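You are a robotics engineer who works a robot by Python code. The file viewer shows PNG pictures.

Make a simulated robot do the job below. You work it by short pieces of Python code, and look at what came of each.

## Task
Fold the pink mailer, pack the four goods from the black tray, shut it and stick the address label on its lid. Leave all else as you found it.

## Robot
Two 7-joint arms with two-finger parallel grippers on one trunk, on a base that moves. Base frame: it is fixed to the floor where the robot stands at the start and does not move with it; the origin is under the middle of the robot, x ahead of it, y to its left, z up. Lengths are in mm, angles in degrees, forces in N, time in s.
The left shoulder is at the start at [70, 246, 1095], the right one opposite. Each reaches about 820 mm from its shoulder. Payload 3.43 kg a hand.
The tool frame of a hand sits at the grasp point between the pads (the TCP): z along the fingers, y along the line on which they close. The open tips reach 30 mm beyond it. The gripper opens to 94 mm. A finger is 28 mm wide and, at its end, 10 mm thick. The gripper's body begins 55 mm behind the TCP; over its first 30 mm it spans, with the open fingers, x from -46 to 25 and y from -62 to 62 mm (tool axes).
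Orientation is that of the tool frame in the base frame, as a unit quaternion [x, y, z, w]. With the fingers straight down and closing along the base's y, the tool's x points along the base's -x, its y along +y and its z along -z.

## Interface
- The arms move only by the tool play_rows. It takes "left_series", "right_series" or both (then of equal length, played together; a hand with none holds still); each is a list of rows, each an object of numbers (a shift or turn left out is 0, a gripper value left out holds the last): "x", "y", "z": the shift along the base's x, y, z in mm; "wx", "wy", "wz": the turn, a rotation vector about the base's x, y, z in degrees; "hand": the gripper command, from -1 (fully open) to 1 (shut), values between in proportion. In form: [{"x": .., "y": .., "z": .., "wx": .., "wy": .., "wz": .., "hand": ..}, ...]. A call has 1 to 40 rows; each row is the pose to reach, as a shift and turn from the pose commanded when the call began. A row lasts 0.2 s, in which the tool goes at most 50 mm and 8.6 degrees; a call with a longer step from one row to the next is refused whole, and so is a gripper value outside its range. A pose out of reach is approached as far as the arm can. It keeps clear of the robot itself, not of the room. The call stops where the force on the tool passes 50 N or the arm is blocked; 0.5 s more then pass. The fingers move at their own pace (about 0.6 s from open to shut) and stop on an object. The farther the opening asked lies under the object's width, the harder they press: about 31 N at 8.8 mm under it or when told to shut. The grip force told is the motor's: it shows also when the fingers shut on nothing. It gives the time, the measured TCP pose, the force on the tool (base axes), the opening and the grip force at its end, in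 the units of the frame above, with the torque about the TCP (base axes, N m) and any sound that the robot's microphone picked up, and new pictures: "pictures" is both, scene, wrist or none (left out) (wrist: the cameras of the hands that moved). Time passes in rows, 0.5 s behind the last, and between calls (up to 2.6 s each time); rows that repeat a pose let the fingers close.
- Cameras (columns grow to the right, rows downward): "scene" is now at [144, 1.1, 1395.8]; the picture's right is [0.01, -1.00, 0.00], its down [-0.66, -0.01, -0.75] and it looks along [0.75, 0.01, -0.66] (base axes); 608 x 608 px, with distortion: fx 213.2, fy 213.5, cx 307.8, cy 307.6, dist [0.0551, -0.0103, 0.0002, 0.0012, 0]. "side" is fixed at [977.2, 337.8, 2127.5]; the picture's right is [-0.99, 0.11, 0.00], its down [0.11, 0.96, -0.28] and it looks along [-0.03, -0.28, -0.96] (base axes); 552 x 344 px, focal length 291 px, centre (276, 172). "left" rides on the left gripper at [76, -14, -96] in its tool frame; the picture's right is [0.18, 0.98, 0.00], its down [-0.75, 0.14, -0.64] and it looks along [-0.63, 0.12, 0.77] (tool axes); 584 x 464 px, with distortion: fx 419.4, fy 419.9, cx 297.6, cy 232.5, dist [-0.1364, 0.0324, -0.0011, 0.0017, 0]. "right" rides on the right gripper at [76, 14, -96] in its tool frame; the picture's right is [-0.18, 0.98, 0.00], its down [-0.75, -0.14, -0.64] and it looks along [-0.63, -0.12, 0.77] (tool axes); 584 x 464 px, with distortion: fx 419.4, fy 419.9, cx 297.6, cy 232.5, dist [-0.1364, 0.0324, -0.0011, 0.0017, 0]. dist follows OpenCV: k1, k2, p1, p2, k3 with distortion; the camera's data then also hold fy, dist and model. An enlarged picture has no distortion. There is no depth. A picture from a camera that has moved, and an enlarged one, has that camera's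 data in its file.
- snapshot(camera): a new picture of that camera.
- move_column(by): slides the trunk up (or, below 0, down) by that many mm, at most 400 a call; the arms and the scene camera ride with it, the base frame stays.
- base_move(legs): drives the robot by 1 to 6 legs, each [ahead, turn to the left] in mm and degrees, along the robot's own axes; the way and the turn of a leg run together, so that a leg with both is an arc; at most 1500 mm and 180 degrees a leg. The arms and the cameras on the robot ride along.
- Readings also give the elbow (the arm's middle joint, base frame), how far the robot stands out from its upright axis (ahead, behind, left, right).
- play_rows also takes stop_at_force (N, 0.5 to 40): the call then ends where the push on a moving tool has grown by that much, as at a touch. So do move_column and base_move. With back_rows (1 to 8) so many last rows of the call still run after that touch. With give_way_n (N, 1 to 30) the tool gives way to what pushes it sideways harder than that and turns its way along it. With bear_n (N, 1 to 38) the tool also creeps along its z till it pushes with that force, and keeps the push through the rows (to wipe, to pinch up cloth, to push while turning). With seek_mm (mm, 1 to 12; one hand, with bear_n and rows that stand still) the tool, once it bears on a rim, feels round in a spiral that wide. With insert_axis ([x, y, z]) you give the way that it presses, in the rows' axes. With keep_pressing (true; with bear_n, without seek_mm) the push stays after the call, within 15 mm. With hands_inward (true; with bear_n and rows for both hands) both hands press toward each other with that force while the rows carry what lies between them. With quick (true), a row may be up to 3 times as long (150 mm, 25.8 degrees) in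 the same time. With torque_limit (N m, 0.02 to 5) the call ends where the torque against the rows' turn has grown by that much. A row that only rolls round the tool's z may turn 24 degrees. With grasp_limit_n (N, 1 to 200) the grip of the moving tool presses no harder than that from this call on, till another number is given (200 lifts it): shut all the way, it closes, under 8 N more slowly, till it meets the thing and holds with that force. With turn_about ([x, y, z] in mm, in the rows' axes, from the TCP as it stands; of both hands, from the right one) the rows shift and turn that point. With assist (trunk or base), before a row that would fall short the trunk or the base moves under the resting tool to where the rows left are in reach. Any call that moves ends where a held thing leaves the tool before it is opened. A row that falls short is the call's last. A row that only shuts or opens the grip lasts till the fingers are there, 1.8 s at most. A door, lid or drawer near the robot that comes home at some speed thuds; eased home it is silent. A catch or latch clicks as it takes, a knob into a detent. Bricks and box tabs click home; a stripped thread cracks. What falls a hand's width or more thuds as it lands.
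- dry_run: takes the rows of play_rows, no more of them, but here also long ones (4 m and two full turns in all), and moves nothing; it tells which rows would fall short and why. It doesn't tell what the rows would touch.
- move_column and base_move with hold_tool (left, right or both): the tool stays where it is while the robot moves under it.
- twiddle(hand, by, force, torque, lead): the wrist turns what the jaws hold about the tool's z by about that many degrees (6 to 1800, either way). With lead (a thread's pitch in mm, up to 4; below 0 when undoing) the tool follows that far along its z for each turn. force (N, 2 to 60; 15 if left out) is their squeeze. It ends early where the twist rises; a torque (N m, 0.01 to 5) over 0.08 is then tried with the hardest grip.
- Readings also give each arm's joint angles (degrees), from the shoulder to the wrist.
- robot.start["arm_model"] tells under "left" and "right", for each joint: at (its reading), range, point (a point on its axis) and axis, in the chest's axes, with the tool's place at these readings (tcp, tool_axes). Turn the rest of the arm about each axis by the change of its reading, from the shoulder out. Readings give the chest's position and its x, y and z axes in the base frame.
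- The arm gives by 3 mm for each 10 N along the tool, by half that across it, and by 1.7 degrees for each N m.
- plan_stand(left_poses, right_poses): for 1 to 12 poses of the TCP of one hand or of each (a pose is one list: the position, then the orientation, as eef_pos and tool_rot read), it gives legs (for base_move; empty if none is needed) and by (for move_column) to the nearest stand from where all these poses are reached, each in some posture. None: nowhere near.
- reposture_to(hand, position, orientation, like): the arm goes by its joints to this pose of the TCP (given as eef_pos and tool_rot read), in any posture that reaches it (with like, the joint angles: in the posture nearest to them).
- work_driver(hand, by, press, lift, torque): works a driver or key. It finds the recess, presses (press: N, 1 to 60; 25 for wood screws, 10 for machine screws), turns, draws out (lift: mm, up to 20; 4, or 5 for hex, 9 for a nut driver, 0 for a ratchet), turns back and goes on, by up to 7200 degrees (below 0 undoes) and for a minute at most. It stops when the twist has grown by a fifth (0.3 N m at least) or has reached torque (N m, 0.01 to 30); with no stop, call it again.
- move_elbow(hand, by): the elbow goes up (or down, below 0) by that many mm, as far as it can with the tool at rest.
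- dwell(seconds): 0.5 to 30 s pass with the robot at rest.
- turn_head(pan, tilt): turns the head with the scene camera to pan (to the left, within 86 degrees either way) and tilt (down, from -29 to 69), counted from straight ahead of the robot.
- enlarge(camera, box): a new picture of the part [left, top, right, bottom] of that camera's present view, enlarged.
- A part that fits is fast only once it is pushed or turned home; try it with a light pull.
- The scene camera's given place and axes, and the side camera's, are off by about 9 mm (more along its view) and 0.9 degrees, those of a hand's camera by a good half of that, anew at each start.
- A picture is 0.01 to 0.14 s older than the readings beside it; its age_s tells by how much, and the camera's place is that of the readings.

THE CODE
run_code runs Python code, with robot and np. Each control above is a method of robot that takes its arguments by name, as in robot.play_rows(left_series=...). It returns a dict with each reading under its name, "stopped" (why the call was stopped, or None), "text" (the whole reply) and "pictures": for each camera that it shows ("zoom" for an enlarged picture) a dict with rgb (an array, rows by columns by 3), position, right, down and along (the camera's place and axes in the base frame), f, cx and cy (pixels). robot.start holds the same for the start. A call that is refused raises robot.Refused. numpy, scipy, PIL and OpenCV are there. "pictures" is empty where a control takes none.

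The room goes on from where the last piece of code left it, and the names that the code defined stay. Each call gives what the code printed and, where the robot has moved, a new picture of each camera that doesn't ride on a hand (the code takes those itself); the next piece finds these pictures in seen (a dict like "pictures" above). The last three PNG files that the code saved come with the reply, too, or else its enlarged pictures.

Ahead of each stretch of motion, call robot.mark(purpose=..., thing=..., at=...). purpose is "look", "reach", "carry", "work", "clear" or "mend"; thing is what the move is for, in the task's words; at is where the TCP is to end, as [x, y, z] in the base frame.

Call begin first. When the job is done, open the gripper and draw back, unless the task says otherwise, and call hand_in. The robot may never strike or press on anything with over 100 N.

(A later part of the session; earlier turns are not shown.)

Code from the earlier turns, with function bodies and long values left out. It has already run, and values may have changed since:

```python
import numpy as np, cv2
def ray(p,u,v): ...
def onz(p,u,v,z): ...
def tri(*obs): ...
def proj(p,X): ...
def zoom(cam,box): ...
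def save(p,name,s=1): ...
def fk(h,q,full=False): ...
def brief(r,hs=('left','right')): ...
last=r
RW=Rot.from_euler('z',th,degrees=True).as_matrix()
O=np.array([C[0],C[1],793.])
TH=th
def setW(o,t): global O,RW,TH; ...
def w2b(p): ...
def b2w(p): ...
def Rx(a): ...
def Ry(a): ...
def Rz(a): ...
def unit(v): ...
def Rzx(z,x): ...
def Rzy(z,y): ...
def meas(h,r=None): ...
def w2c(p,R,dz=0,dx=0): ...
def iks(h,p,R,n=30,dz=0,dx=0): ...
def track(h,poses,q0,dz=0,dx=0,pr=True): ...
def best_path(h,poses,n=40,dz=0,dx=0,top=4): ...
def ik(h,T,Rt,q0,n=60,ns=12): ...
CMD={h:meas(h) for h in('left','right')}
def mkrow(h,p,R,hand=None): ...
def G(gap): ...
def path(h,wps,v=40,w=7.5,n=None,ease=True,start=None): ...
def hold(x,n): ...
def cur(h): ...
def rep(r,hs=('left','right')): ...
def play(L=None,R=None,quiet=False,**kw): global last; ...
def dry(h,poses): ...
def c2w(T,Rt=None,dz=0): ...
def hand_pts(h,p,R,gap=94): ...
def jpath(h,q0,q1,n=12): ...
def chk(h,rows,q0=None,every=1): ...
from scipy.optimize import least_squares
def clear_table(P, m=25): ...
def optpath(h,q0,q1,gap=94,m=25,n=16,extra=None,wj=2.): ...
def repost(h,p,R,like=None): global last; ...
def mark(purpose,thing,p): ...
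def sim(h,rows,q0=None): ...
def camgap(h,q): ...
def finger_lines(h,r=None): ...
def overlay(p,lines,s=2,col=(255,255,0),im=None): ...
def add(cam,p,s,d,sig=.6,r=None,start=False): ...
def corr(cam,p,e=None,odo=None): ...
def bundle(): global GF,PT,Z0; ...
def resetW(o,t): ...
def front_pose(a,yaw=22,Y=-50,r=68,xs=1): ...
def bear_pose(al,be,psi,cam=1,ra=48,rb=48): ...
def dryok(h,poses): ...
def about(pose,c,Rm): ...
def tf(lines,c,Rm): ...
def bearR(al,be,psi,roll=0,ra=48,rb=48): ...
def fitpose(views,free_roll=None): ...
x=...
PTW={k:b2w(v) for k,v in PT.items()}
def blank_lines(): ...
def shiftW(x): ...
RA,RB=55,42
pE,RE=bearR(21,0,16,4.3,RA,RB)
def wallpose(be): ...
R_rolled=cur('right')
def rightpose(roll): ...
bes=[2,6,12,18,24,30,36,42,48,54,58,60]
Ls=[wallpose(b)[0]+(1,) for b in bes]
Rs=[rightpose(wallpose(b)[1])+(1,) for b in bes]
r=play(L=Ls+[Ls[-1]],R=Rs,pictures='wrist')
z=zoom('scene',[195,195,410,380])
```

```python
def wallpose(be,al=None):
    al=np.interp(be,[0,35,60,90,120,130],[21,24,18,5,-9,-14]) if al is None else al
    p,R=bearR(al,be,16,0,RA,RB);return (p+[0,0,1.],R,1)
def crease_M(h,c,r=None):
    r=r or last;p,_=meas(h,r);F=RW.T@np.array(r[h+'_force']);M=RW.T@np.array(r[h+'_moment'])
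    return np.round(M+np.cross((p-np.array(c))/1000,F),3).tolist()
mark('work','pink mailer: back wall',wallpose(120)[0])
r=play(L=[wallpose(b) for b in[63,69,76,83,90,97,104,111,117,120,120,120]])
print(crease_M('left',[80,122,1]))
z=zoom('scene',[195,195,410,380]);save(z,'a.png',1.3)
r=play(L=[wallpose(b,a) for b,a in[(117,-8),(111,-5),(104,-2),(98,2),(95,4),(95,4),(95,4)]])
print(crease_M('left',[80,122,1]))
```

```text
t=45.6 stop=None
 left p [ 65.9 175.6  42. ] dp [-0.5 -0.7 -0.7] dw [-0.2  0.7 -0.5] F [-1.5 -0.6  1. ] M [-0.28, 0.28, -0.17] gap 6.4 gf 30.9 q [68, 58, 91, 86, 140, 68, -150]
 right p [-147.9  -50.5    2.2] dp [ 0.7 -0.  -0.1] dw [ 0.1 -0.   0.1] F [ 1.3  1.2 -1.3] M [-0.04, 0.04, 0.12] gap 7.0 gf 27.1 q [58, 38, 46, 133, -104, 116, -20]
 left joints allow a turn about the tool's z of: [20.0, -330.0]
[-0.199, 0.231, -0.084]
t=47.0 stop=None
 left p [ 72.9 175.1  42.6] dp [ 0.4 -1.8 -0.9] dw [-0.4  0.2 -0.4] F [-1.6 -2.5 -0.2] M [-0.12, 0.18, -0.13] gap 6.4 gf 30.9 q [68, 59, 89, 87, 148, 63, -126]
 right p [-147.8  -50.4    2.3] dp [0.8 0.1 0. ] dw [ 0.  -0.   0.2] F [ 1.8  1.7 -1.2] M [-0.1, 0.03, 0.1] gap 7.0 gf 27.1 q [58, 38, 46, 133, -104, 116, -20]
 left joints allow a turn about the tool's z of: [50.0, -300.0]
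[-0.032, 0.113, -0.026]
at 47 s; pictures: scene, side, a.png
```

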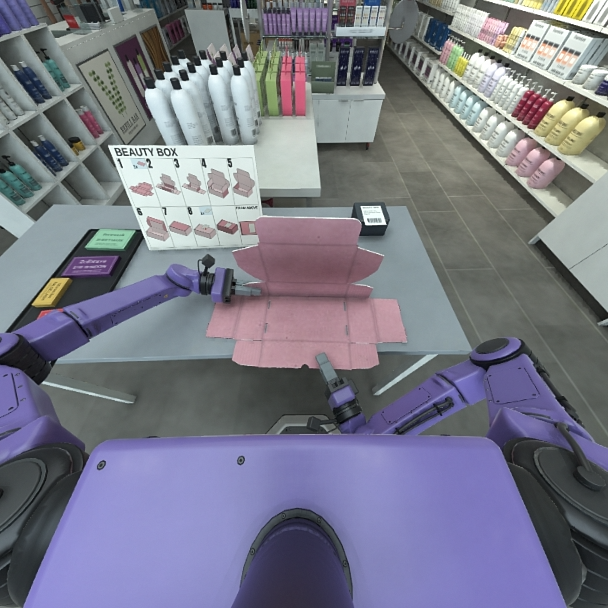

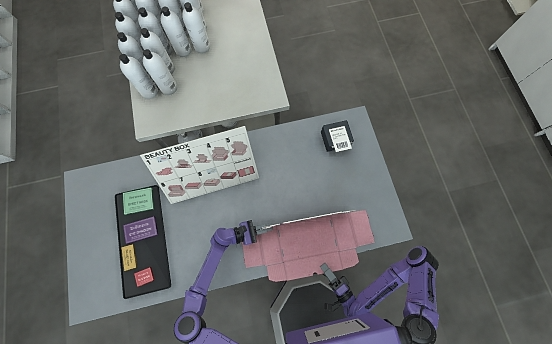

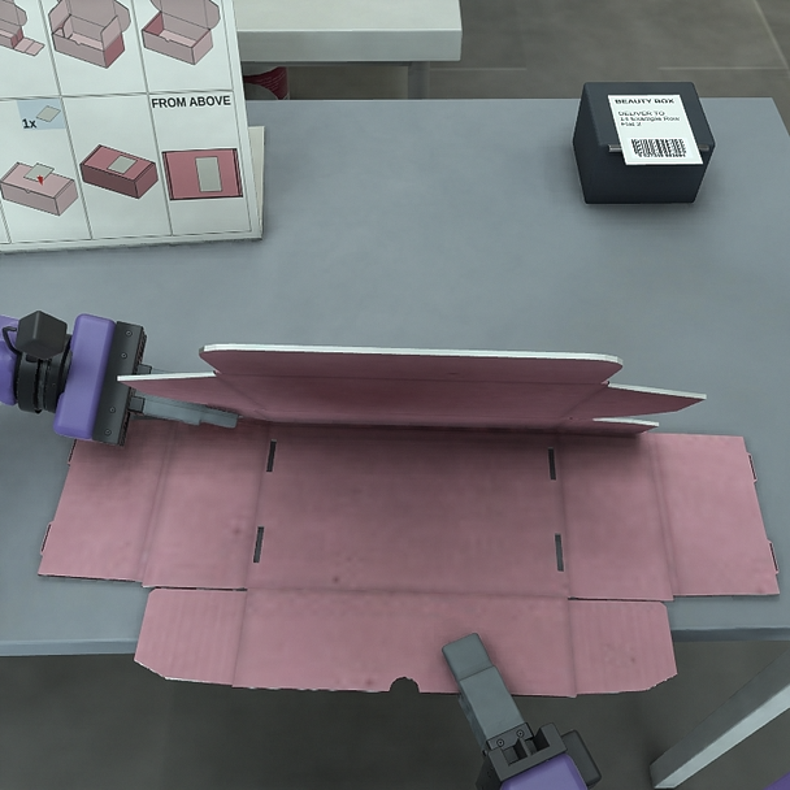

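```python
ST=dict(back=95,lid=0,tuck=0,wL=0,wR=0,eBL=4,eBR=0,front=0,eFL=0,eFR=0,oL=0,oR=0,s1L=0,s2L=0,s1R=0,s2R=0)
def H(c,Rm): c=np.array(c,float);M=np.eye(4);M[:3,:3]=Rm;M[:3,3]=c-Rm@c;return M
def frames(st):
    F={'base':np.eye(4)}
    F['back']=H([80,0,1],Ry(-st['back']));F['lid']=F['back']@H([156.5,0,1],Ry(-st['lid']));F['tuck']=F['lid']@H([310.5,0,1],Ry(-st['tuck']))
    F['front']=H([-80,0,1],Ry(st['front']))
    for n,s in(('L',1),('R',-1)):
        F['w'+n]=F['lid']@H([0,s*114.5,1],Rx(s*st['w'+n]));F['eB'+n]=F['back']@H([0,s*122,1],Rx(s*st['eB'+n]));F['eF'+n]=F['front']@H([0,s*122,1],Rx(s*st['eF'+n]))
        F['o'+n]=H([0,s*125.3,1],Rx(s*st['o'+n]));F['sp'+n]=F['o'+n]@H([0,s*203,1],Rx(s*st['s1'+n]));F['i'+n]=F['sp'+n]@H([0,s*209.7,1],Rx(s*st['s2'+n]))
    return F
POLY={'base':[(-80,-125),(80,-125),(80,125),(-80,125)],'back':[(80,-122),(156,-122),(156,122),(80,122)],'lid':[(156.5,-114.5),(310.5,-114.5),(310.5,114.5),(156.5,114.5)],
'tuck':[(310.5,-110),(362,-110),(376,-104),(382,-90),(382,90),(376,104),(362,110),(310.5,110)],'front':[(-80,-122),(-156,-122),(-156,122),(-80,122)]}
for n,s in(('L',1),('R',-1)):
    POLY['w'+n]=[(158,s*114.5),(165,s*132),(187,s*159),(223.4,s*182),(279,s*182),(304,s*114.5)]
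    POLY['eB'+n]=[(82,s*122),(82,s*192),(85,s*196),(138.5,s*196),(151,s*171.5),(153.5,s*122)];POLY['eF'+n]=[(-x,y) for x,y in POLY['eB'+n]]
    POLY['o'+n]=[(-80,s*125.3),(-80,s*203),(80,s*203),(80,s*125.3)];POLY['i'+n]=[(-76,s*209.7),(-72.8,s*285),(72.8,s*285),(76,s*209.7)]
def PP(k,x,y,st=None,z=1.,F=None): return ((F or frames(st or ST))[k]@np.array([x,y,z,1.]))[:3]
def model_lines(st=None,keys=None):
    F=frames(st or ST);out=[[w2b(PP(k,x,y,F=F)) for x,y in P+P[:1]] for k,P in POLY.items() if keys is None or k in keys]
    return out+[[w2b([a,s*118.6,2.3]),w2b([b,s*118.6,2.3])] for a,b in((25.5,57.8),(-25.5,-57.8)) for s in(1,-1)]
def fitst(views,free,pose=False,apply=True):
    def f(x):
        st=dict(ST);st.update(zip(free,x));F=frames(st);out=[]
        for cam,p,s,L in views:
            P=np.array([PP(k,a,b,F=F,z=(2.3 if k=='base' else 1)) for (k,a,b),_ in L])
            if pose: P=P@Rz(x[-1]).T+[x[-3],x[-2],0]
            out.append((proj(corr(cam,p),[w2b(q) for q in P])-((np.array([uv for _,uv in L])+.5)/s-.5)).ravel())
        return np.concatenate(out)
    s=least_squares(f,np.r_[[float(ST[k]) for k in free],np.zeros(3 if pose else 0)]);print(dict(zip(free,np.round(s.x,1).tolist())),np.round(s.x[len(free):],2),'res',np.round(s.fun,1))
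    if apply:
        ST.update(zip(free,s.x))
        if pose: shiftW(s.x[-3:])
    return s.x
fitst([('scene',z,1.3,[(('wL',279,182),(118,378)),(('wR',279,-182),(706,396)),(('lid',310.5,114.5),(214,375)),(('lid',310.5,-114.5),(608,385))])],['back'],apply=False)
z=zoom('scene',[195,195,410,380]);overlay(corr('scene',z),model_lines()).save('a.png')
for be,al in[(130,-18),(135,-22),(135,-28),(140,-25),(140,-32),(145,-35)]:
    p,R,_=wallpose(be,al);hp=hand_pts('left',p,R,6);print(be,al,np.round(p),round(hp[:,2].min()-2),dryok('left',[wallpose(110,-3),wallpose(120,-10),(p,R)])[1][:90])
```

```text
{'back': 119.4} [] res [ 2.2  1.1 -1.5  0.2  1.4 -1.  -0.3  0. ]
130 -18 [ 66. 174.  45.] 14 every row is in reach
135 -22 [ 65. 173.  46.] 14 every row is in reach
135 -28 [ 69. 171.  50.] 16 every row is in reach
140 -25 [ 63. 172.  47.] 14 every row is in reach
140 -32 [ 67. 169.  51.] 17 every row is in reach
145 -35 [ 64. 167.  52.] 17 every row is in reach
at 47 s; pictures: scene, side, a.png
```

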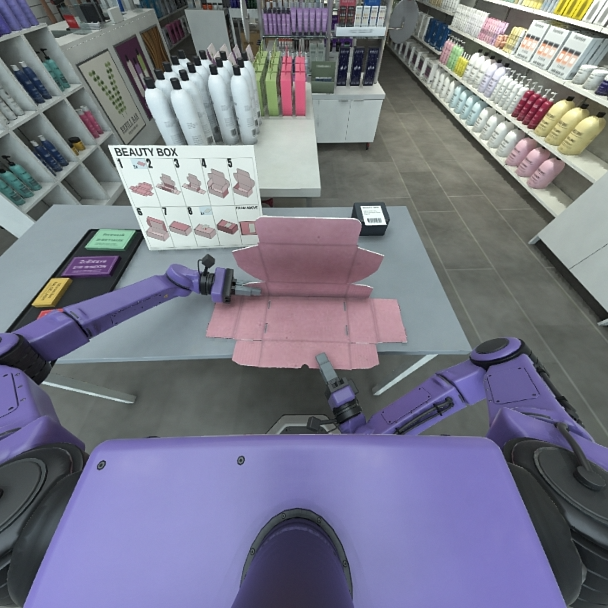

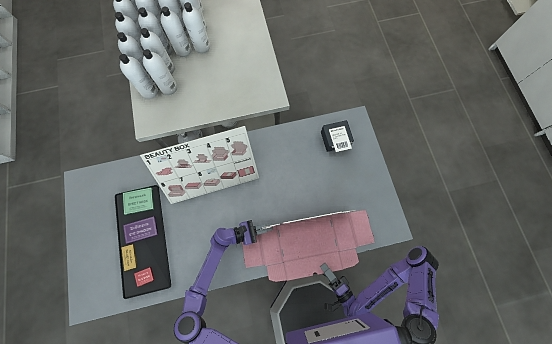

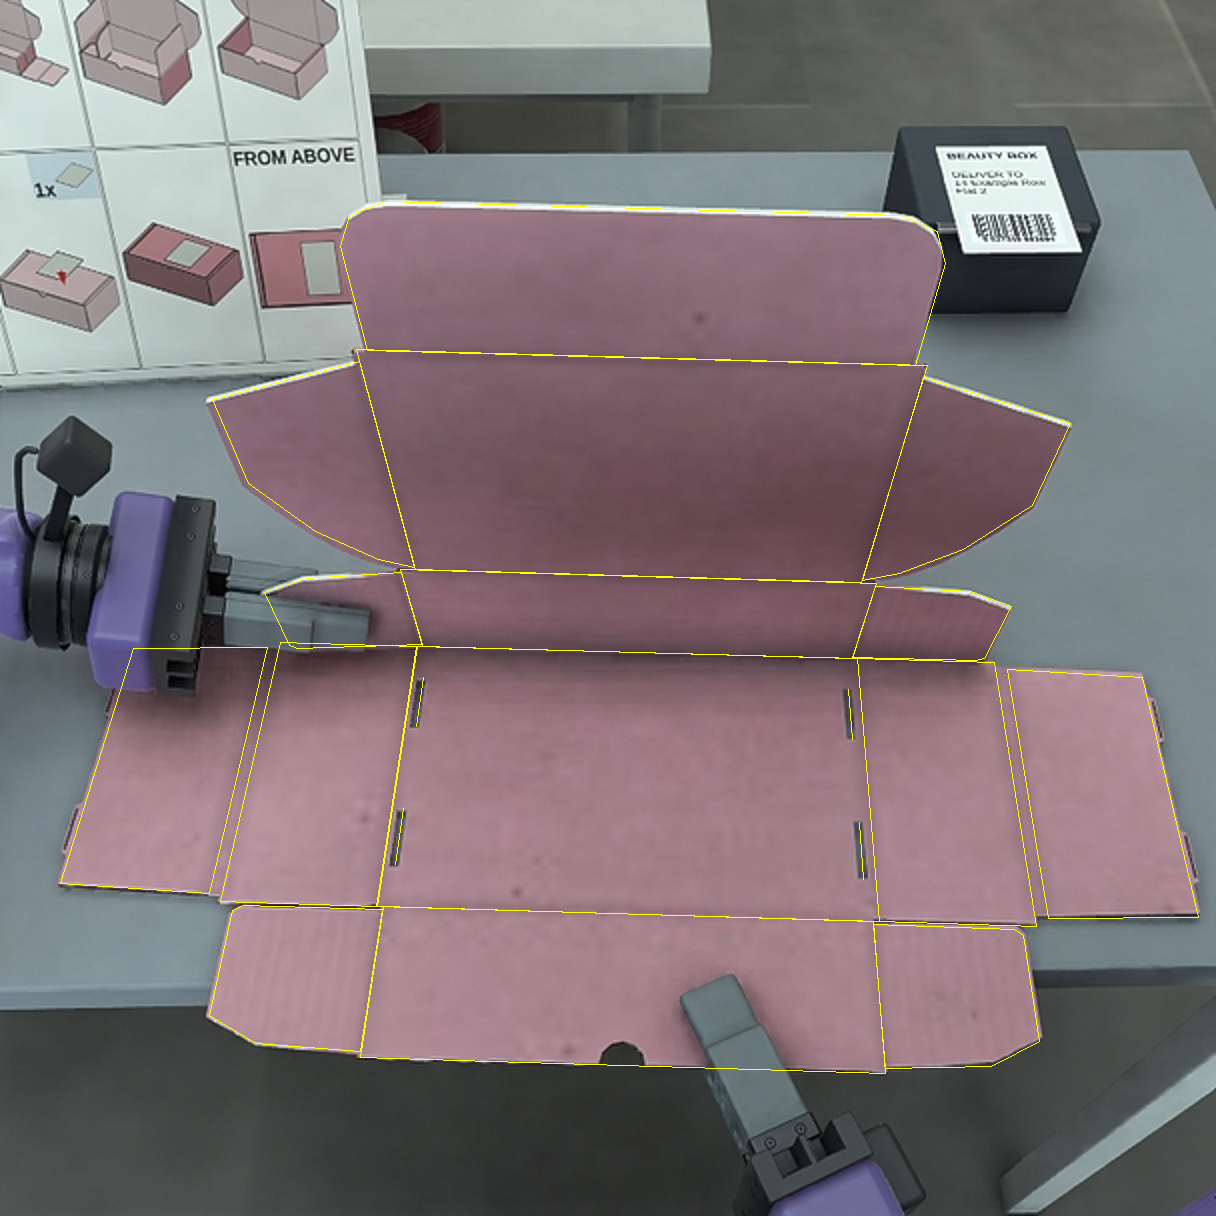

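```python
r=robot.dwell(seconds=1.0);last=r;rep(r,('left',));print(crease_M('left',[80,122,1]))
mark('work','pink mailer: back wall',wallpose(134)[0])
r=play(L=[wallpose(b,a) for b,a in[(99,2),(106,-2),(113,-6),(120,-11),(126,-15),(131,-19),(134,-21),(134,-21),(134,-21)]],quiet=True);print(crease_M('left',[80,122,1]),r['stopped'])
r=play(L=[wallpose(b,a) for b,a in[(131,-19),(124,-15),(117,-10),(110,-5),(103,0),(96,5),(91,9),(88,12),(88,12),(88,12),(88,12),(88,12)]])
print(crease_M('left',[80,122,1]))
```

```text
t=48.0 stop=None
 left p [ 72.9 175.1  42.6] dp [ 0.4 -1.8 -0.9] dw [-0.5  0.3 -0.5] F [-2.5 -1.6 -0.6] M [-0.15, 0.11, -0.13] gap 6.4 gf 30.8 q [68, 59, 88, 87, 148, 63, -126]
[-0.116, 0.008, 0.012]
[0.004, 0.237, 0.056] None
t=52.5 stop=None
 left p [ 69.3 173.9  44.9] dp [-0.7 -1.9  0.5] dw [-0.3 -0.1 -0.4] F [-0.7 -1.1 -0.2] M [-0.02, 0.09, -0.12] gap 6.4 gf 31.2 q [68, 63, 89, 94, 151, 52, -114]
 right p [-148.2  -50.6    2.3] dp [ 0.3 -0.1  0. ] dw [ 0.2 -0.   0.2] F [ 1.   1.4 -0.5] M [-0.01, -0.03, 0.11] gap 7.0 gf 27.0 q [58, 38, 46, 133, -104, 116, -20]
 left joints allow a turn about the tool's z of: [70.0, -290.0]
[0.018, 0.059, -0.071]
at 53 s; pictures: scene, side
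```

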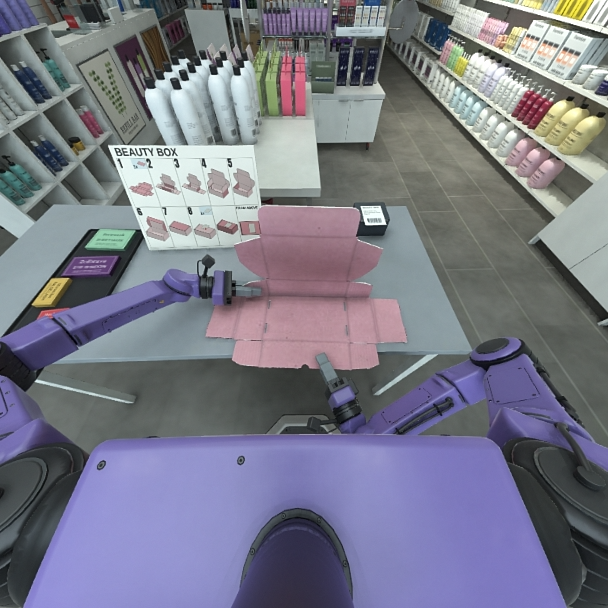

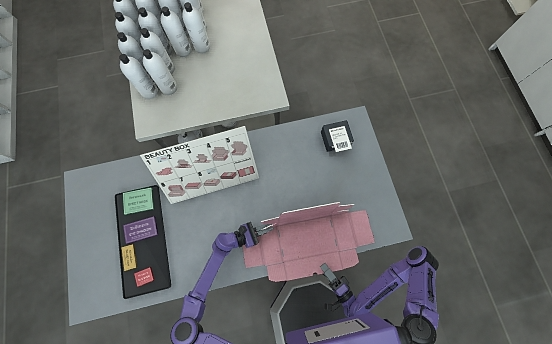

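```python
p,R,_=cur('left')
r=play(L=[(p,R,G(20))],pictures='wrist')
ST.update(back=88,eBL=12)
z=zoom('scene',[195,185,410,380]);overlay(corr('scene',z),model_lines()).save('a.png');save(r['pictures']['left'],'b.png',1.5)
```

```text
t=53.1 stop=None
 left p [ 70.  175.6  43.1] dp [-0.1 -0.2 -1.3] dw [-0.3 -0.   0.1] F [ 0.   0.4 -0.4] M [0.01, -0.03, -0.04] gap 20.1 gf 0.2 q [68, 63, 89, 94, 152, 52, -114]
 right p [-149.   -51.1    2.5] dp [-0.5 -0.6  0.2] dw [ 0.  -0.   0.2] F [-1.1  1.  -0.6] M [-0.06, 0.01, 0.09] gap 7.0 gf 26.6 q [58, 38, 46, 134, -104, 116, -20]
 left joints allow a turn about the tool's z of: [70.0, -290.0]
at 53 s; pictures: scene, side, a.png, b.png
```

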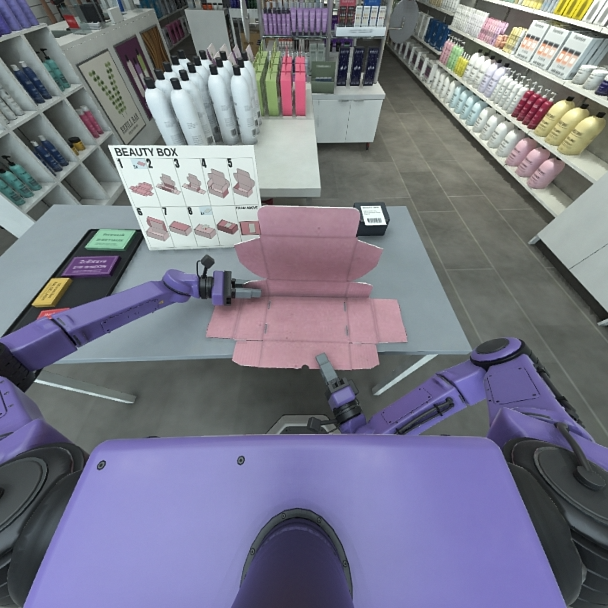

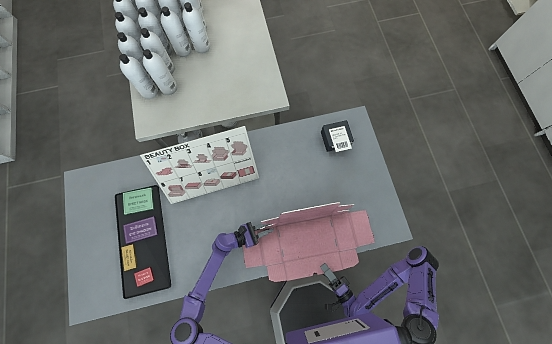

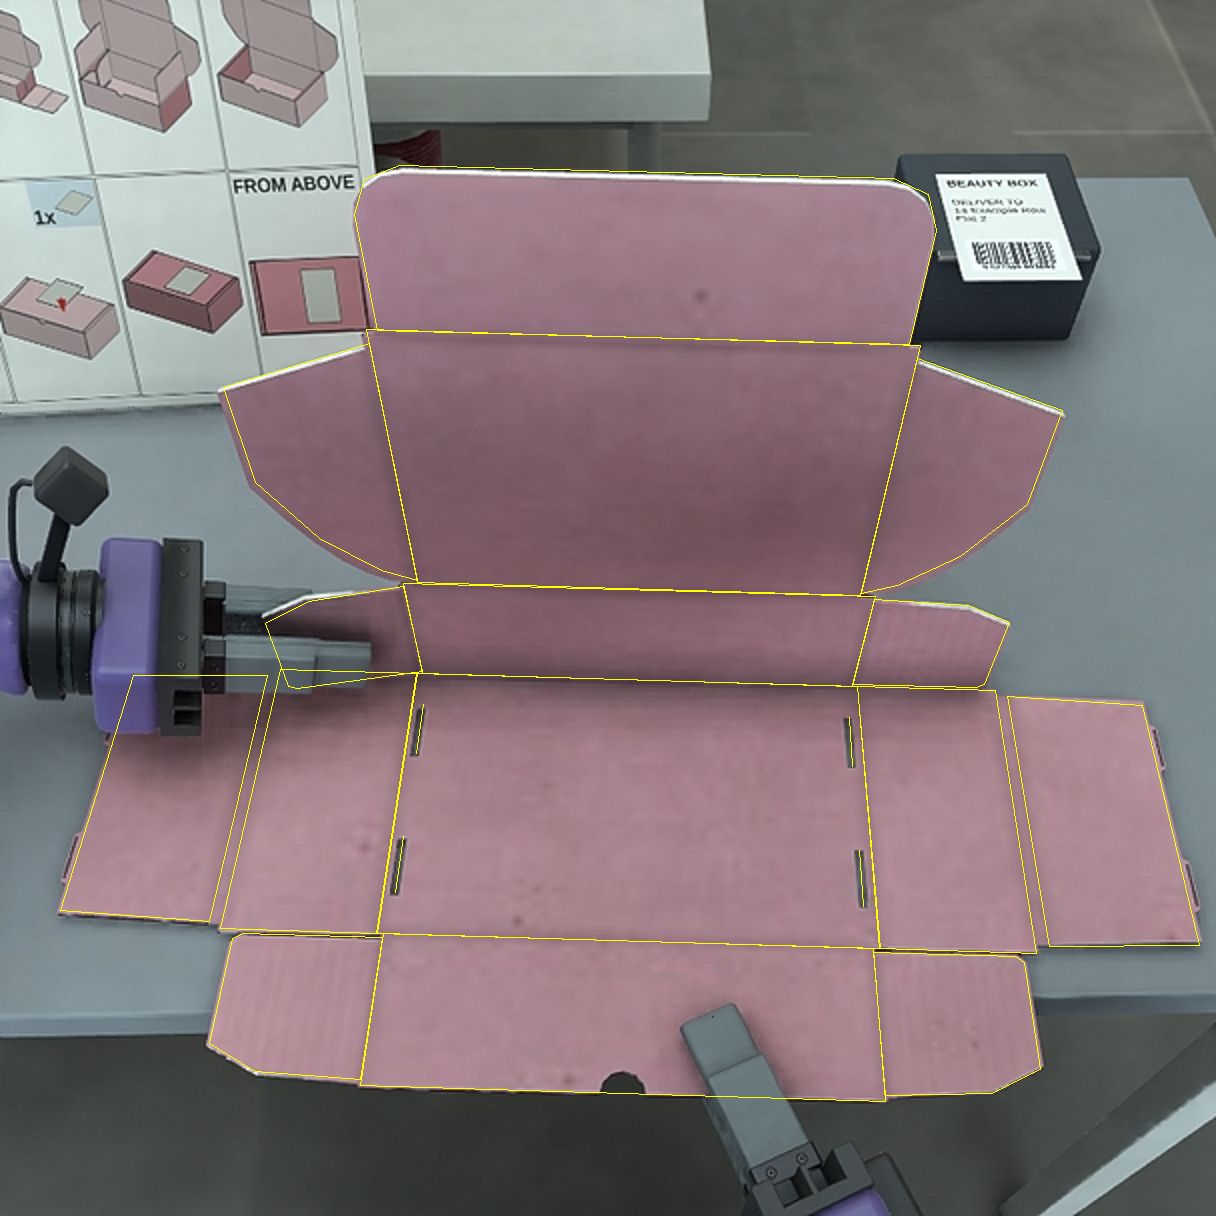

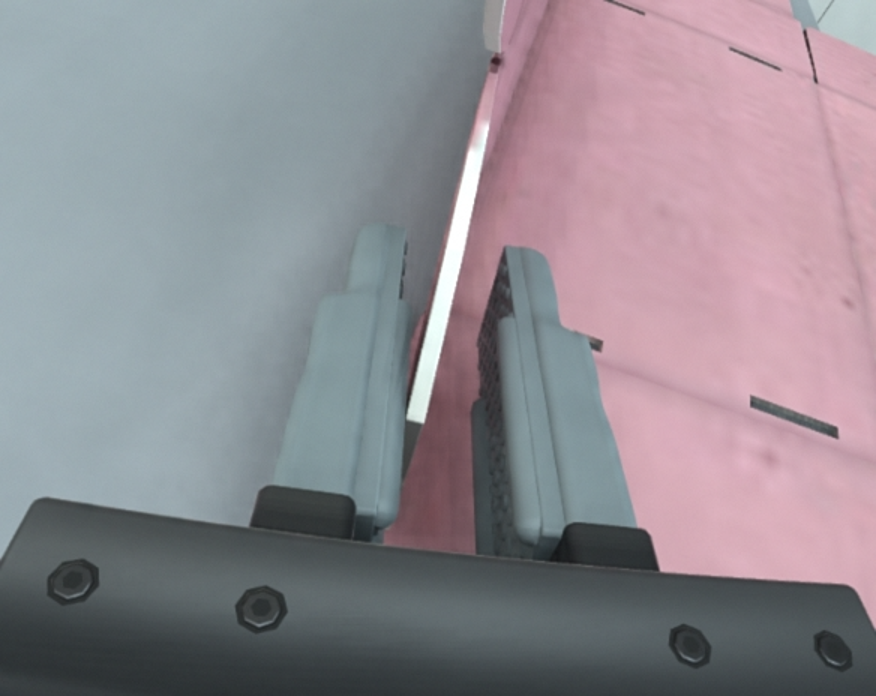

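```python
def earpose(al,psi,ra,rb,gap): 
    p,R=bear_pose(al,88.5,psi,1,ra,rb);return (p+[0,0,1.],R,G(gap))
wps=[earpose(a,np.interp(a,[12,30,134],[16,19,52]),np.interp(a,[12,134],[55,50]),np.interp(a,[12,134],[42,46]),10.5) for a in range(20,135,6)]
rows=path('left',wps,w=7.8);rows+=[rows[-1]]
back=path('left',[earpose(a,52,50+(134-a)*.1,46+(134-a)*.15,g) for a,g in[(120,12),(105,16),(95,22)]],start=rows[-1])
print(len(rows),len(back),dryok('left',rows+back))
qs,cl=sim('left',rows+back);print(np.round(qs[::4]),cl)
print([round(hand_pts('left',x[0],x[1],10)[:,0].max()) for x in rows+back])
```

```text
19 7 (True, 'every row is in reach')
Traceback (most recent call last):
  File "code46", line 8, in <module>
    qs,cl=sim('left',rows+back);print(np.round(qs[::4]),cl)
                                               ~~^^^^^
TypeError: 'NoneType' object is not subscriptable
at 53 s; pictures: scene, side
```

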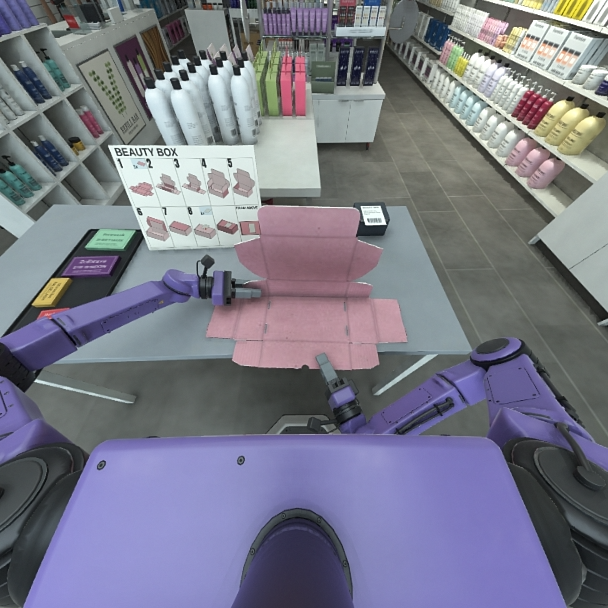

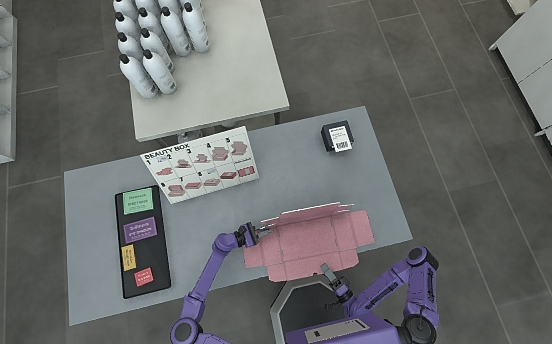

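```python
chk('left',rows+back,every=2)
print([round(hand_pts('left',x[0],x[1],10)[:,0].max()) for x in rows+back])
```

```text
0 [ 66. 175.  45.] q [  56.   65.  103.   99.  143.   47. -105.] err 0 elb [-265.  500.  200.] wr [ 19. 350. 100.] low [ 65. 243.  16.]
2 [ 54. 169.  45.] q [ 48.  71. 108. 113. 133.  22. -80.] err 0 elb [-296.  514.  204.] wr [-36. 323. 111.] low [ 34. 236.  21.]
4 [ 43. 160.  46.] q [117.  61.  31. 124. 134. -18. -36.] err 0 elb [-242.  496.  326.] wr [-78. 283. 126.] low [ 69. 155.  20.]
6 [ 36. 149.  47.] q [134.  23.  12. 132. 162. -52.  -9.] err 18 elb [-174.  361.  444.] wr [-106.  235.  140.] low [ 60. 152.  20.]
7 [ 33. 143.  47.] q [132.  26.  17. 135. 162. -55. -20.] err 93 elb [-174.  374.  435.] wr [-124.  211.  145.] low [ 55. 150.  19.]
8 [ 31. 137.  47.] q [ 94.  59.  57. 142. 162. -71. -65.] err 197 elb [-219.  487.  277.] wr [-165.  180.  152.] low [ 51. 146.  19.]
9 [ 30. 130.  48.] q [ -12.   -4.  145.  137.  162.  -82. -153.] err 98 elb [-418.  220.   -9.] wr [-168.   91.  175.] low [ 48. 143.  18.]
10 [ 29. 124.  48.] q [ -20.  -21.  145.  133.  162.  -78. -167.] err 94 elb [-447.  126.   22.] wr [-159.   68.  184.] low [ 44. 138.  18.]
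11 [ 30. 117.  48.] q [ -15.  -21.  145.  130.  162.  -85. -151.] err 76 elb [-426.  126.   18.] wr [-145.   56.  188.] low [ 44. 103.  18.]
12 [ 31. 111.  48.] q [ -10.  -21.  145.  126.  162.  -94. -137.] err 62 elb [-402.  127.   15.] wr [-130.   43.  192.] low [46. 99. 17.]
13 [ 33. 105.  48.] q [  -5.  -21.  145.  121.  162. -102. -124.] err 49 elb [-379.  128.   14.] wr [-114.   28.  194.] low [48. 94. 17.]
14 [36. 99. 49.] q [  -0.  -21.  145.  117.  162. -111. -112.] err 39 elb [-359.  128.   15.] wr [-98.  13. 193.] low [51. 90. 17.]
15 [39. 94. 49.] q [   4.  -21.  145.  112.  162. -118. -102.] err 37 elb [-340.  129.   17.] wr [-83.  -2. 189.] low [55. 86. 17.]
16 [43. 89. 49.] q [   7.  -21.  145.  106.  162. -125.  -92.] err 45 elb [-324.  129.   20.] wr [-68. -16. 183.] low [59. 83. 16.]
17 [45. 87. 49.] q [   9.  -21.  145.  104.  162. -127.  -88.] err 51 elb [-317.  130.   22.] wr [-62. -21. 180.] low [60. 81. 16.]
18 [45. 87. 49.] q [   9.  -21.  145.  104.  162. -127.  -88.] err 51 elb [-317.  130.   22.] wr [-62. -21. 180.] low [60. 81. 16.]
19 [43. 89. 49.] q [   7.  -21.  145.  107.  162. -125.  -92.] err 49 elb [-324.  129.   20.] wr [-69. -15. 184.] low [58. 82. 17.]
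20 [39. 93. 51.] q [   4.  -21.  145.  111.  162. -120. -102.] err 47 elb [-338.  129.   18.] wr [-82.  -3. 190.] low [53. 85. 18.]
21 [35. 98. 52.] q [   1.  -21.  145.  115.  162. -116. -112.] err 50 elb [-352.  129.   16.] wr [-94.  10. 195.] low [49. 87. 19.]
22 [ 32. 103.  53.] q [  -2.  -21.  145.  119.  162. -112. -123.] err 57 elb [-366.  128.   14.] wr [-106.   22.  198.] low [45. 90. 20.]
23 [ 30. 109.  54.] q [  -5.  -21.  145.  123.  162. -108. -134.] err 67 elb [-380.  128.   14.] wr [-117.   33.  200.] low [41. 93. 21.]
24 [ 28. 115.  55.] q [  -8.  -21.  145.  126.  162. -105. -145.] err 80 elb [-393.  127.   14.] wr [-127.   43.  201.] low [37. 96. 22.]
25 [ 28. 117.  55.] q [  -9.  -21.  145.  127.  162. -104. -150.] err 86 elb [-398.  127.   14.] wr [-131.   47.  202.] low [36. 97. 23.]
[103, 89, 83, 80, 77, 74, 72, 69, 66, 64, 62, 63, 65, 67, 70, 73, 75, 76, 76, 75, 71, 68, 65, 62, 59, 58]
at 53 s; pictures: none, as the robot has not moved
```

```python
wps=[earpose(a,np.interp(a,[12,25,45,70,134],[16,28,45,54,56]),np.interp(a,[12,134],[55,50]),np.interp(a,[12,60],[42,47]),10.5) for a in list(range(18,131,7))+[134]]
rows=path('left',wps,w=7.8);rows+=[rows[-1]]
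back=path('left',[earpose(a,56,50+(134-a)*.1,47+(134-a)*.15,g) for a,g in[(120,12),(105,16),(95,24)]],start=rows[-1])
ok,t=dryok('left',rows+back);qs,cl=sim('left',rows+back);print(len(rows),len(back),t,cl)
print([round(max([-99]+[q[0] for q in hand_pts('left',x[0],x[1],10) if q[1]<190 and q[2]>75])) for x in rows+back])
if ok and qs is not None:
    print(np.round(qs[::4]))
    mark('work','pink mailer: left back ear',back[-1][0])
    r=play(L=rows+back,pictures='wrist');ST.update(eBL=90)
    z=zoom('scene',[195,185,410,380]);overlay(corr('scene',z),model_lines()).save('a.png');overlay(corr('left',r['pictures']['left']),model_lines(keys=['eBL','base']),s=1.5).save('b.png')
```

```text
20 7 every row is in reach 16.862133537899467
[-99, -99, -2, 42, 43, 76, 75, 74, 74, 72, 69, 65, 64, 66, 68, 70, 73, 76, 77, 77, 75, 73, 71, 69, 67, 65, 65]
[[  64.   65.   94.   98.  145.   47. -105.]
 [  90.   69.   70.  120.   80.   26.  -13.]
 [  94.   59.   71.  128.   36.   60.   39.]
 [  95.   42.   72.  125.   24.   90.   67.]
 [  96.   25.   73.  111.   25.  111.   84.]
 [  97.   21.   72.  106.   28.  113.   88.]
 [  99.   35.   70.  121.   27.   97.   75.]]
t=59.4 stop=None
 left p [ 27.7 116.3  56.5] dp [-0.  -1.   0.3] dw [ 0.1 -0.2  0. ] F [ 0.3  0.1 -0.1] M [-0.03, 0.02, 0.0] gap 24.4 gf 0.0 q [112, 36, 58, 124, 36, 79, 78]
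 right p [-149.   -50.7    2.4] dp [-0.5 -0.2  0.1] dw [ 0.  -0.1 -0. ] F [-0.2 -0.7  0.2] M [-0.1, -0.0, -0.05] gap 7.0 gf 27.3 q [57, 38, 46, 134, -104, 117, -21]
 left joints allow a turn about the tool's z of: [260.0, -180.0]
at 59 s; pictures: scene, side, a.png, b.png
```

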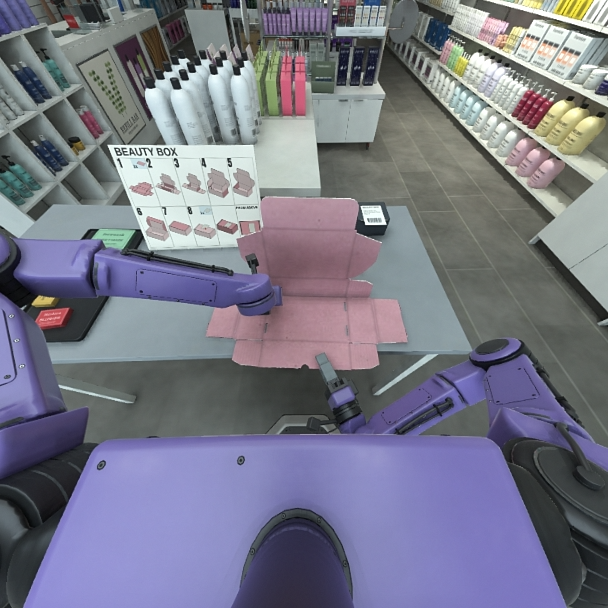

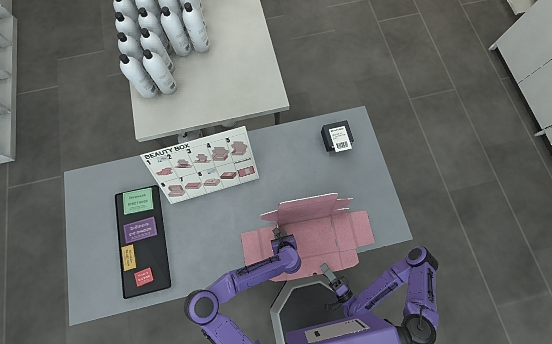

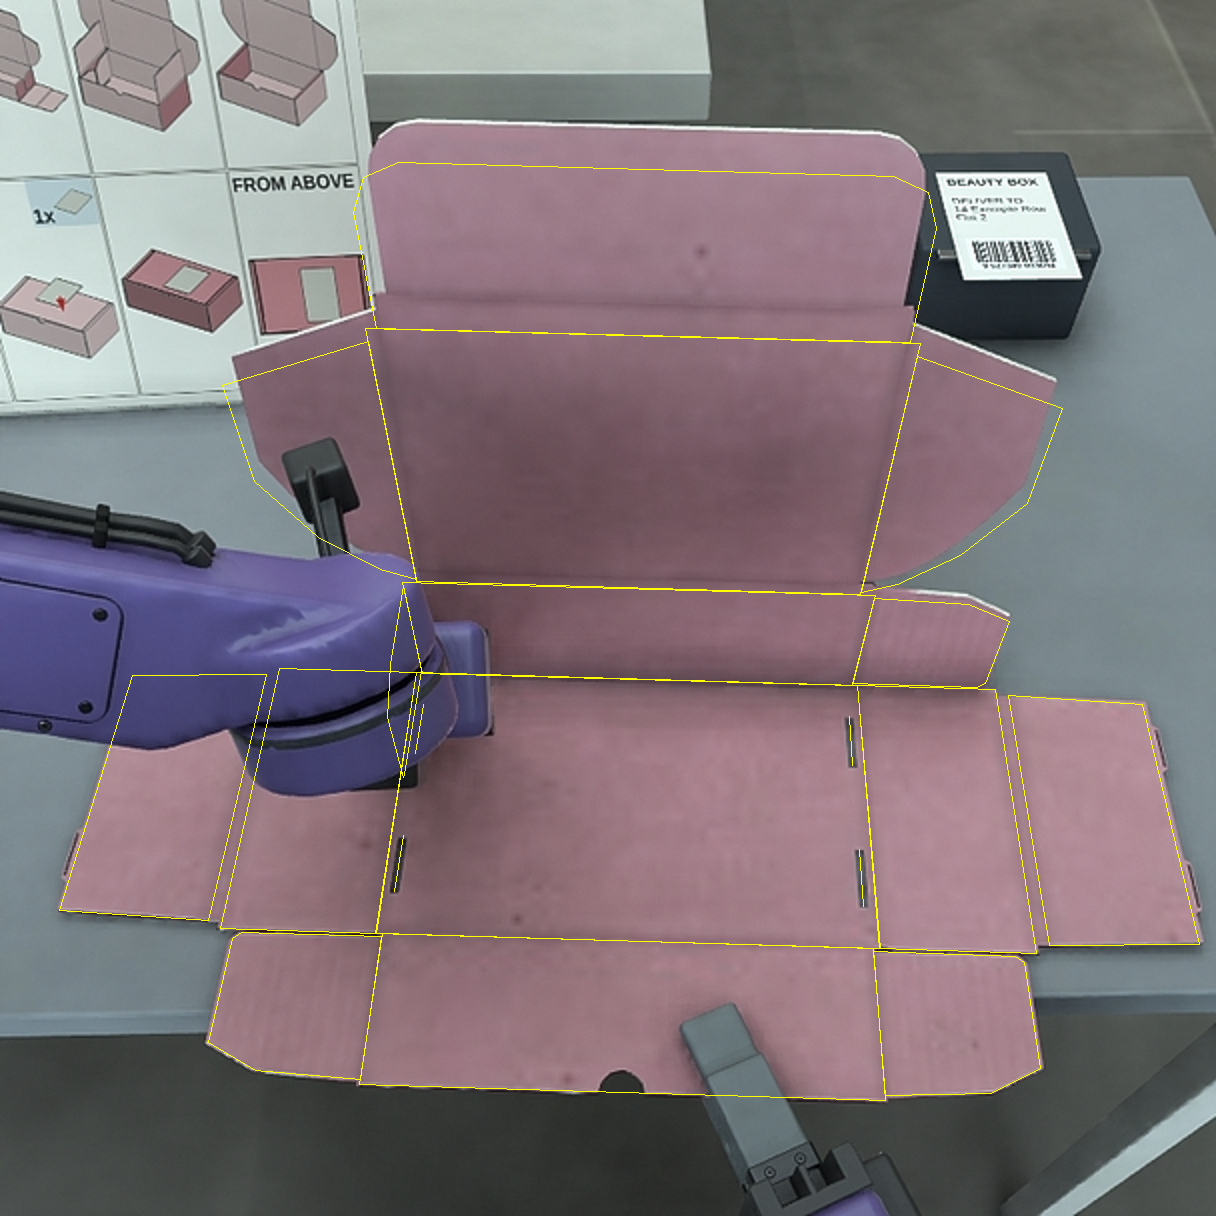

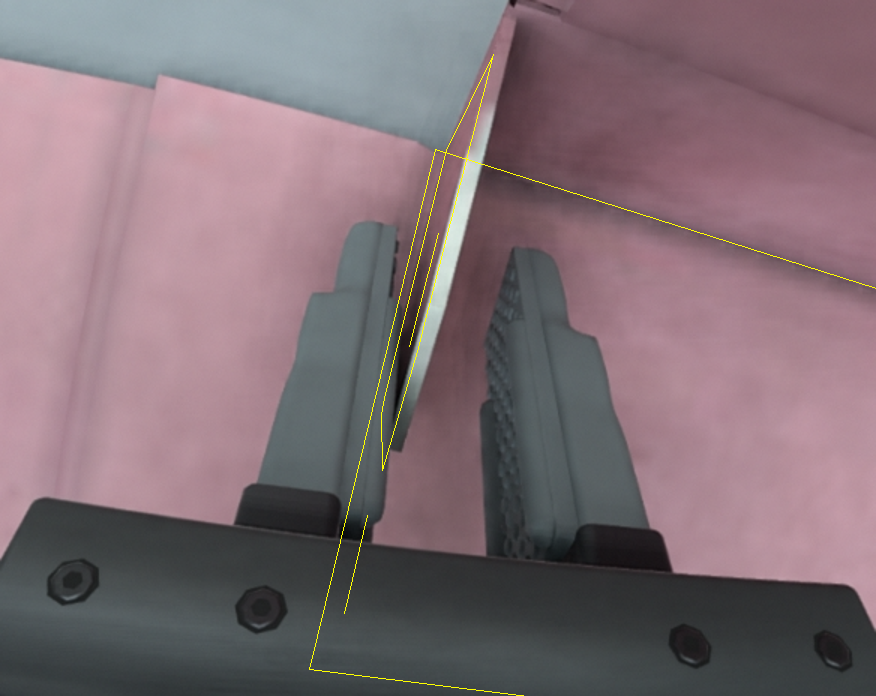

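```python
fitst([('scene',z,2,[(('wL',279,182),(233,356)),(('wR',279,-182),(1056,380)),(('lid',310.5,114.5),(374,293)),(('lid',310.5,-114.5),(913,306)),(('eBR',138.5,-196),(1010,615))])],['back','lid'])
R_flat=cur('right');print(R_flat)
def frontR(a,roll=0): 
    p,R=about(R_flat[:2],[-80,0,1],Ry(a));return about((p,R),[0,-125,0],Rx(roll))+(1,)
def simz(h,rows,dz,q0=None,dx=0,pr=1):
    q=np.array(last[h+'_joint angles'] if q0 is None else q0,float)
    if q0 is None:
        for d in np.linspace(0,1,6): q,e,pts=ik(h,*w2c(*CMD[h],dz*d,dx*d),q,n=30,ns=5)
    for i,x in enumerate(rows):
        q,e,pts=ik(h,*w2c(x[0],x[1],dz,dx),q,n=30,ns=5)
        if pr and (i%pr==0 or e>1 or i==len(rows)-1): print(i,np.round(x[0]),np.round(q),'err %.0f'%e,'cam %.0f'%camgap(h,q))
    return q
for dz in(120,160):
    print(dz);simz('right',[frontR(a) for a in range(0,136,9)],dz,pr=2)
```

```text
{'back': 84.0, 'lid': -3.5} [] res [ 0.3  0.1 -1.5 -0.7  0.4  0.1  0.3  1.  -0.9  0.4]
(array([-148.5,  -50.5,    2.3]), array([[-0.4,  0. ,  0.9],
       [ 0.9, -0. ,  0.4],
       [ 0. ,  1. , -0. ]]), 1)
120
0 [-149.  -50.    2.] [  41.   34.   52.  108. -108.  108.   -4.] err 0 cam 117
2 [-145.  -50.   23.] [ 49.  41.  52. 124. -85.  97.  -1.] err 0 cam 117
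4 [-135.  -50.   42.] [ 58.  46.  55. 135. -55.  85.   2.] err 0 cam 117
6 [-119.  -50.   57.] [ 69.  50.  61. 139. -19.  70.   3.] err 0 cam 117
8 [-100.  -50.   67.] [ 78.  51.  65. 135.  22.  57.  -6.] err 0 cam 117
10 [-79. -50.  70.] [ 83.  48.  68. 123.  62.  53. -25.] err 0 cam 117
12 [-58. -50.  66.] [ 81.  43.  72. 107.  89.  63. -48.] err 0 cam 117
14 [-39. -50.  56.] [ 77.  34.  74.  88. 103.  81. -64.] err 0 cam 117
15 [-31. -50.  49.] [ 75.  29.  74.  76. 107.  91. -72.] err 0 cam 117
160
0 [-149.  -50.    2.] [  38.   30.   52.   99. -108.  109.    1.] err 0 cam 117
2 [-145.  -50.   23.] [ 46.  37.  52. 116. -86.  96.   4.] err 0 cam 117
4 [-135.  -50.   42.] [ 55.  43.  54. 128. -58.  83.   8.] err 0 cam 117
6 [-119.  -50.   57.] [ 66.  47.  58. 133. -24.  67.   8.] err 0 cam 117
8 [-100.  -50.   67.] [ 77.  47.  60. 130.  16.  53.   0.] err 0 cam 117
10 [-79. -50.  70.] [ 84.  44.  61. 119.  61.  45. -21.] err 0 cam 117
12 [-58. -50.  66.] [ 81.  39.  66. 103.  93.  56. -49.] err 0 cam 117
14 [-39. -50.  56.] [ 75.  31.  70.  82. 107.  77. -68.] err 0 cam 117
15 [-31. -50.  49.] [ 72.  25.  70.  70. 110.  89. -76.] err 0 cam 117
at 59 s; pictures: none, as the robot has not moved
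```

```python
mark('clear','pink mailer: left back ear',CMD['left'][0]+[0,0,150])
r=robot.move_column(by=150,hold_tool='right');last=r
print(meas('right')[0]-CMD['right'][0]);CMD['left']=meas('left');CMD['right']=meas('right');rep(r);print(r['chest position'])
z=zoom('scene',[205,215,400,410]);overlay(corr('scene',z),model_lines()).save('a.png')
```

```text
[ 1.1  1.5 -0.6]
t=62.1 stop=None
 left p [ 26.3 117.8 205.7] dp [0. 0. 0.] dw [0. 0. 0.] F [ 1.1 -0.3 -0.8] M [0.01, -0.0, 0.0] gap 24.4 gf 0.2 q [112, 36, 58, 124, 36, 79, 78]
 right p [-147.4  -48.9    1.7] dp [0. 0. 0.] dw [0. 0. 0.] F [0.6 0.4 0. ] M [-0.11, -0.06, 0.04] gap 7.0 gf 26.5 q [46, 25, 43, 101, -106, 119, -3]
[789.1, 716.0, 1230.3]
at 62 s; pictures: scene, side, a.png
```

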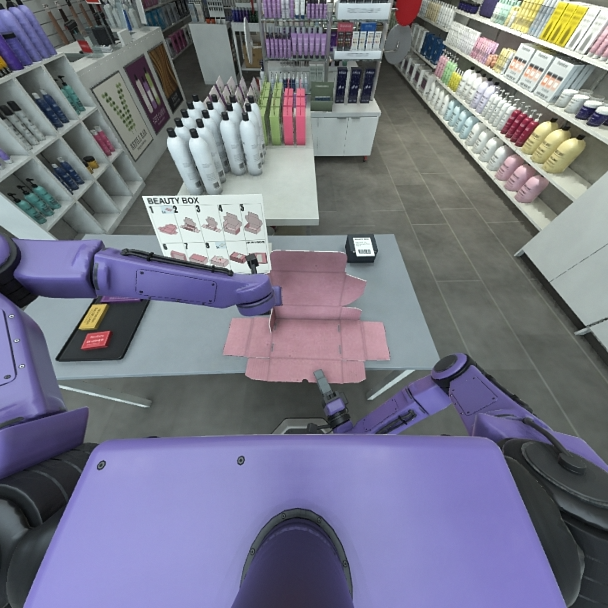

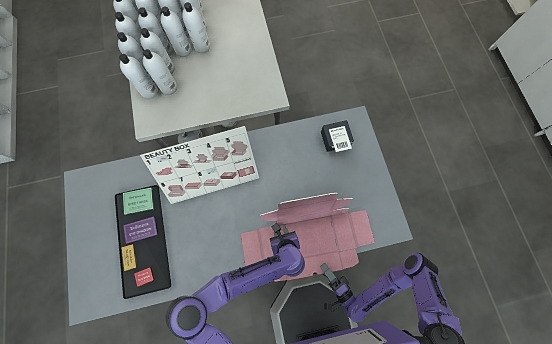

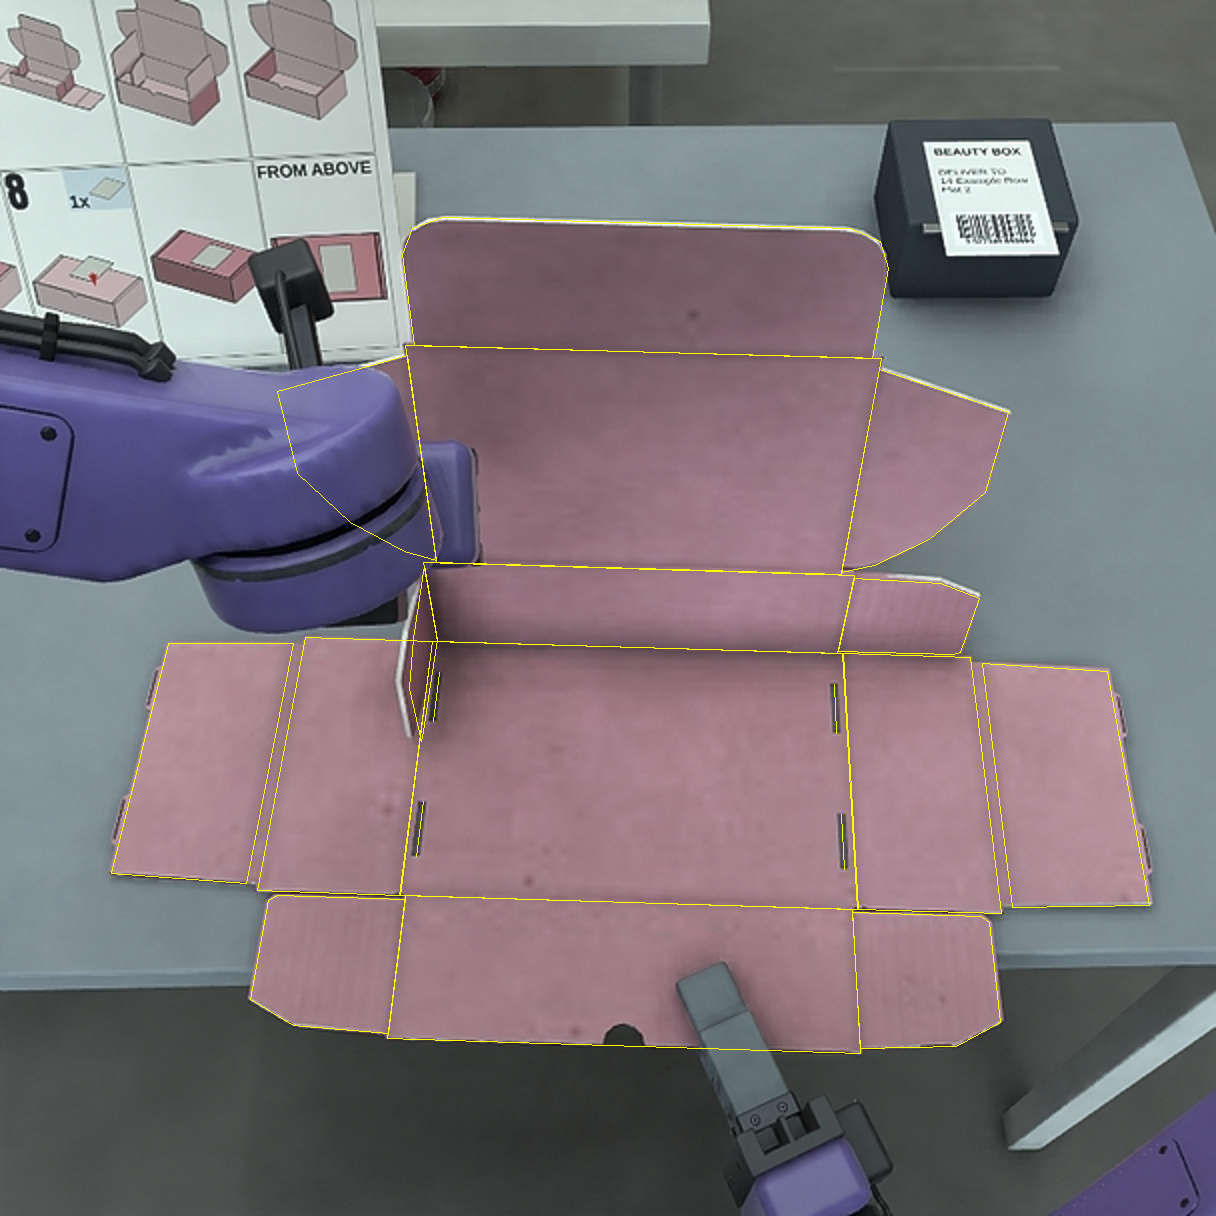

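```python
ST.update(eBL=86)
R_flat=(CMD['right'][0]*[1,1,0]+[0,0,2.0],R_flat[1],1)
def frontR(a,roll=0): 
    p,R=about(R_flat[:2],[-80,0,2],Ry(a));return about((p,R),[0,-125,0],Rx(roll))+(1,)
Rs=[frontR(a) for a in [3,9,16,24,32,40,48,56,64,72,80,88,96,104,111,117,121,121,121,117,110,103,96,92,90]]
DN=Rzx([0,0,-1],[1,0,0])
Ls=path('left',[([-108,176,135],DN,1)],n=20)
print(dryok('right',Rs),dryok('left',Ls));qs,cl=sim('left',Ls);print(np.round(qs[::4]))
mark('work','pink mailer: front wall',Rs[-1][0])
r=play(L=Ls,R=Rs,pictures='wrist');ST.update(front=90)
z=zoom('scene',[205,215,400,410]);overlay(corr('scene',z),model_lines()).save('a.png')
overlay(corr('left',r['pictures']['left']),model_lines(keys=['eFL','front','oL','iL']),s=1.5).save('b.png')
```

```text
(True, 'every row is in reach') (True, 'every row is in reach')
[[111.  37.  58. 125.  36.  80.  78.]
 [108.  42.  60. 128.  40.  81.  72.]
 [106.  46.  60. 130.  44.  81.  67.]
 [103.  50.  60. 132.  48.  82.  62.]
 [101.  53.  60. 133.  52.  82.  57.]]
t=67.6 stop=None
 left p [-106.2  174.9  136.9] dp [ 1.8 -1.1  1.9] dw [-0.2  0.  -0.1] F [ 0.6 -0.5  0.4] M [0.0, 0.01, -0.01] gap 0.1 gf 24.0 q [108, 52, 52, 133, 60, 76, 57]
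 right p [-78.8 -50.6  71. ] dp [ 1.2 -1.7  1.6] dw [0.2 0.1 0.3] F [ 0.7 -0.2  0.4] M [-0.01, -0.1, -0.03] gap 7.0 gf 26.4 q [106, 30, 39, 120, 76, 24, -8]
 left joints allow a turn about the tool's z of: [230.0, -130.0]
 right joints allow a turn about the tool's z of: [250.0, -360.0]
at 68 s; pictures: scene, side, a.png, b.png
```

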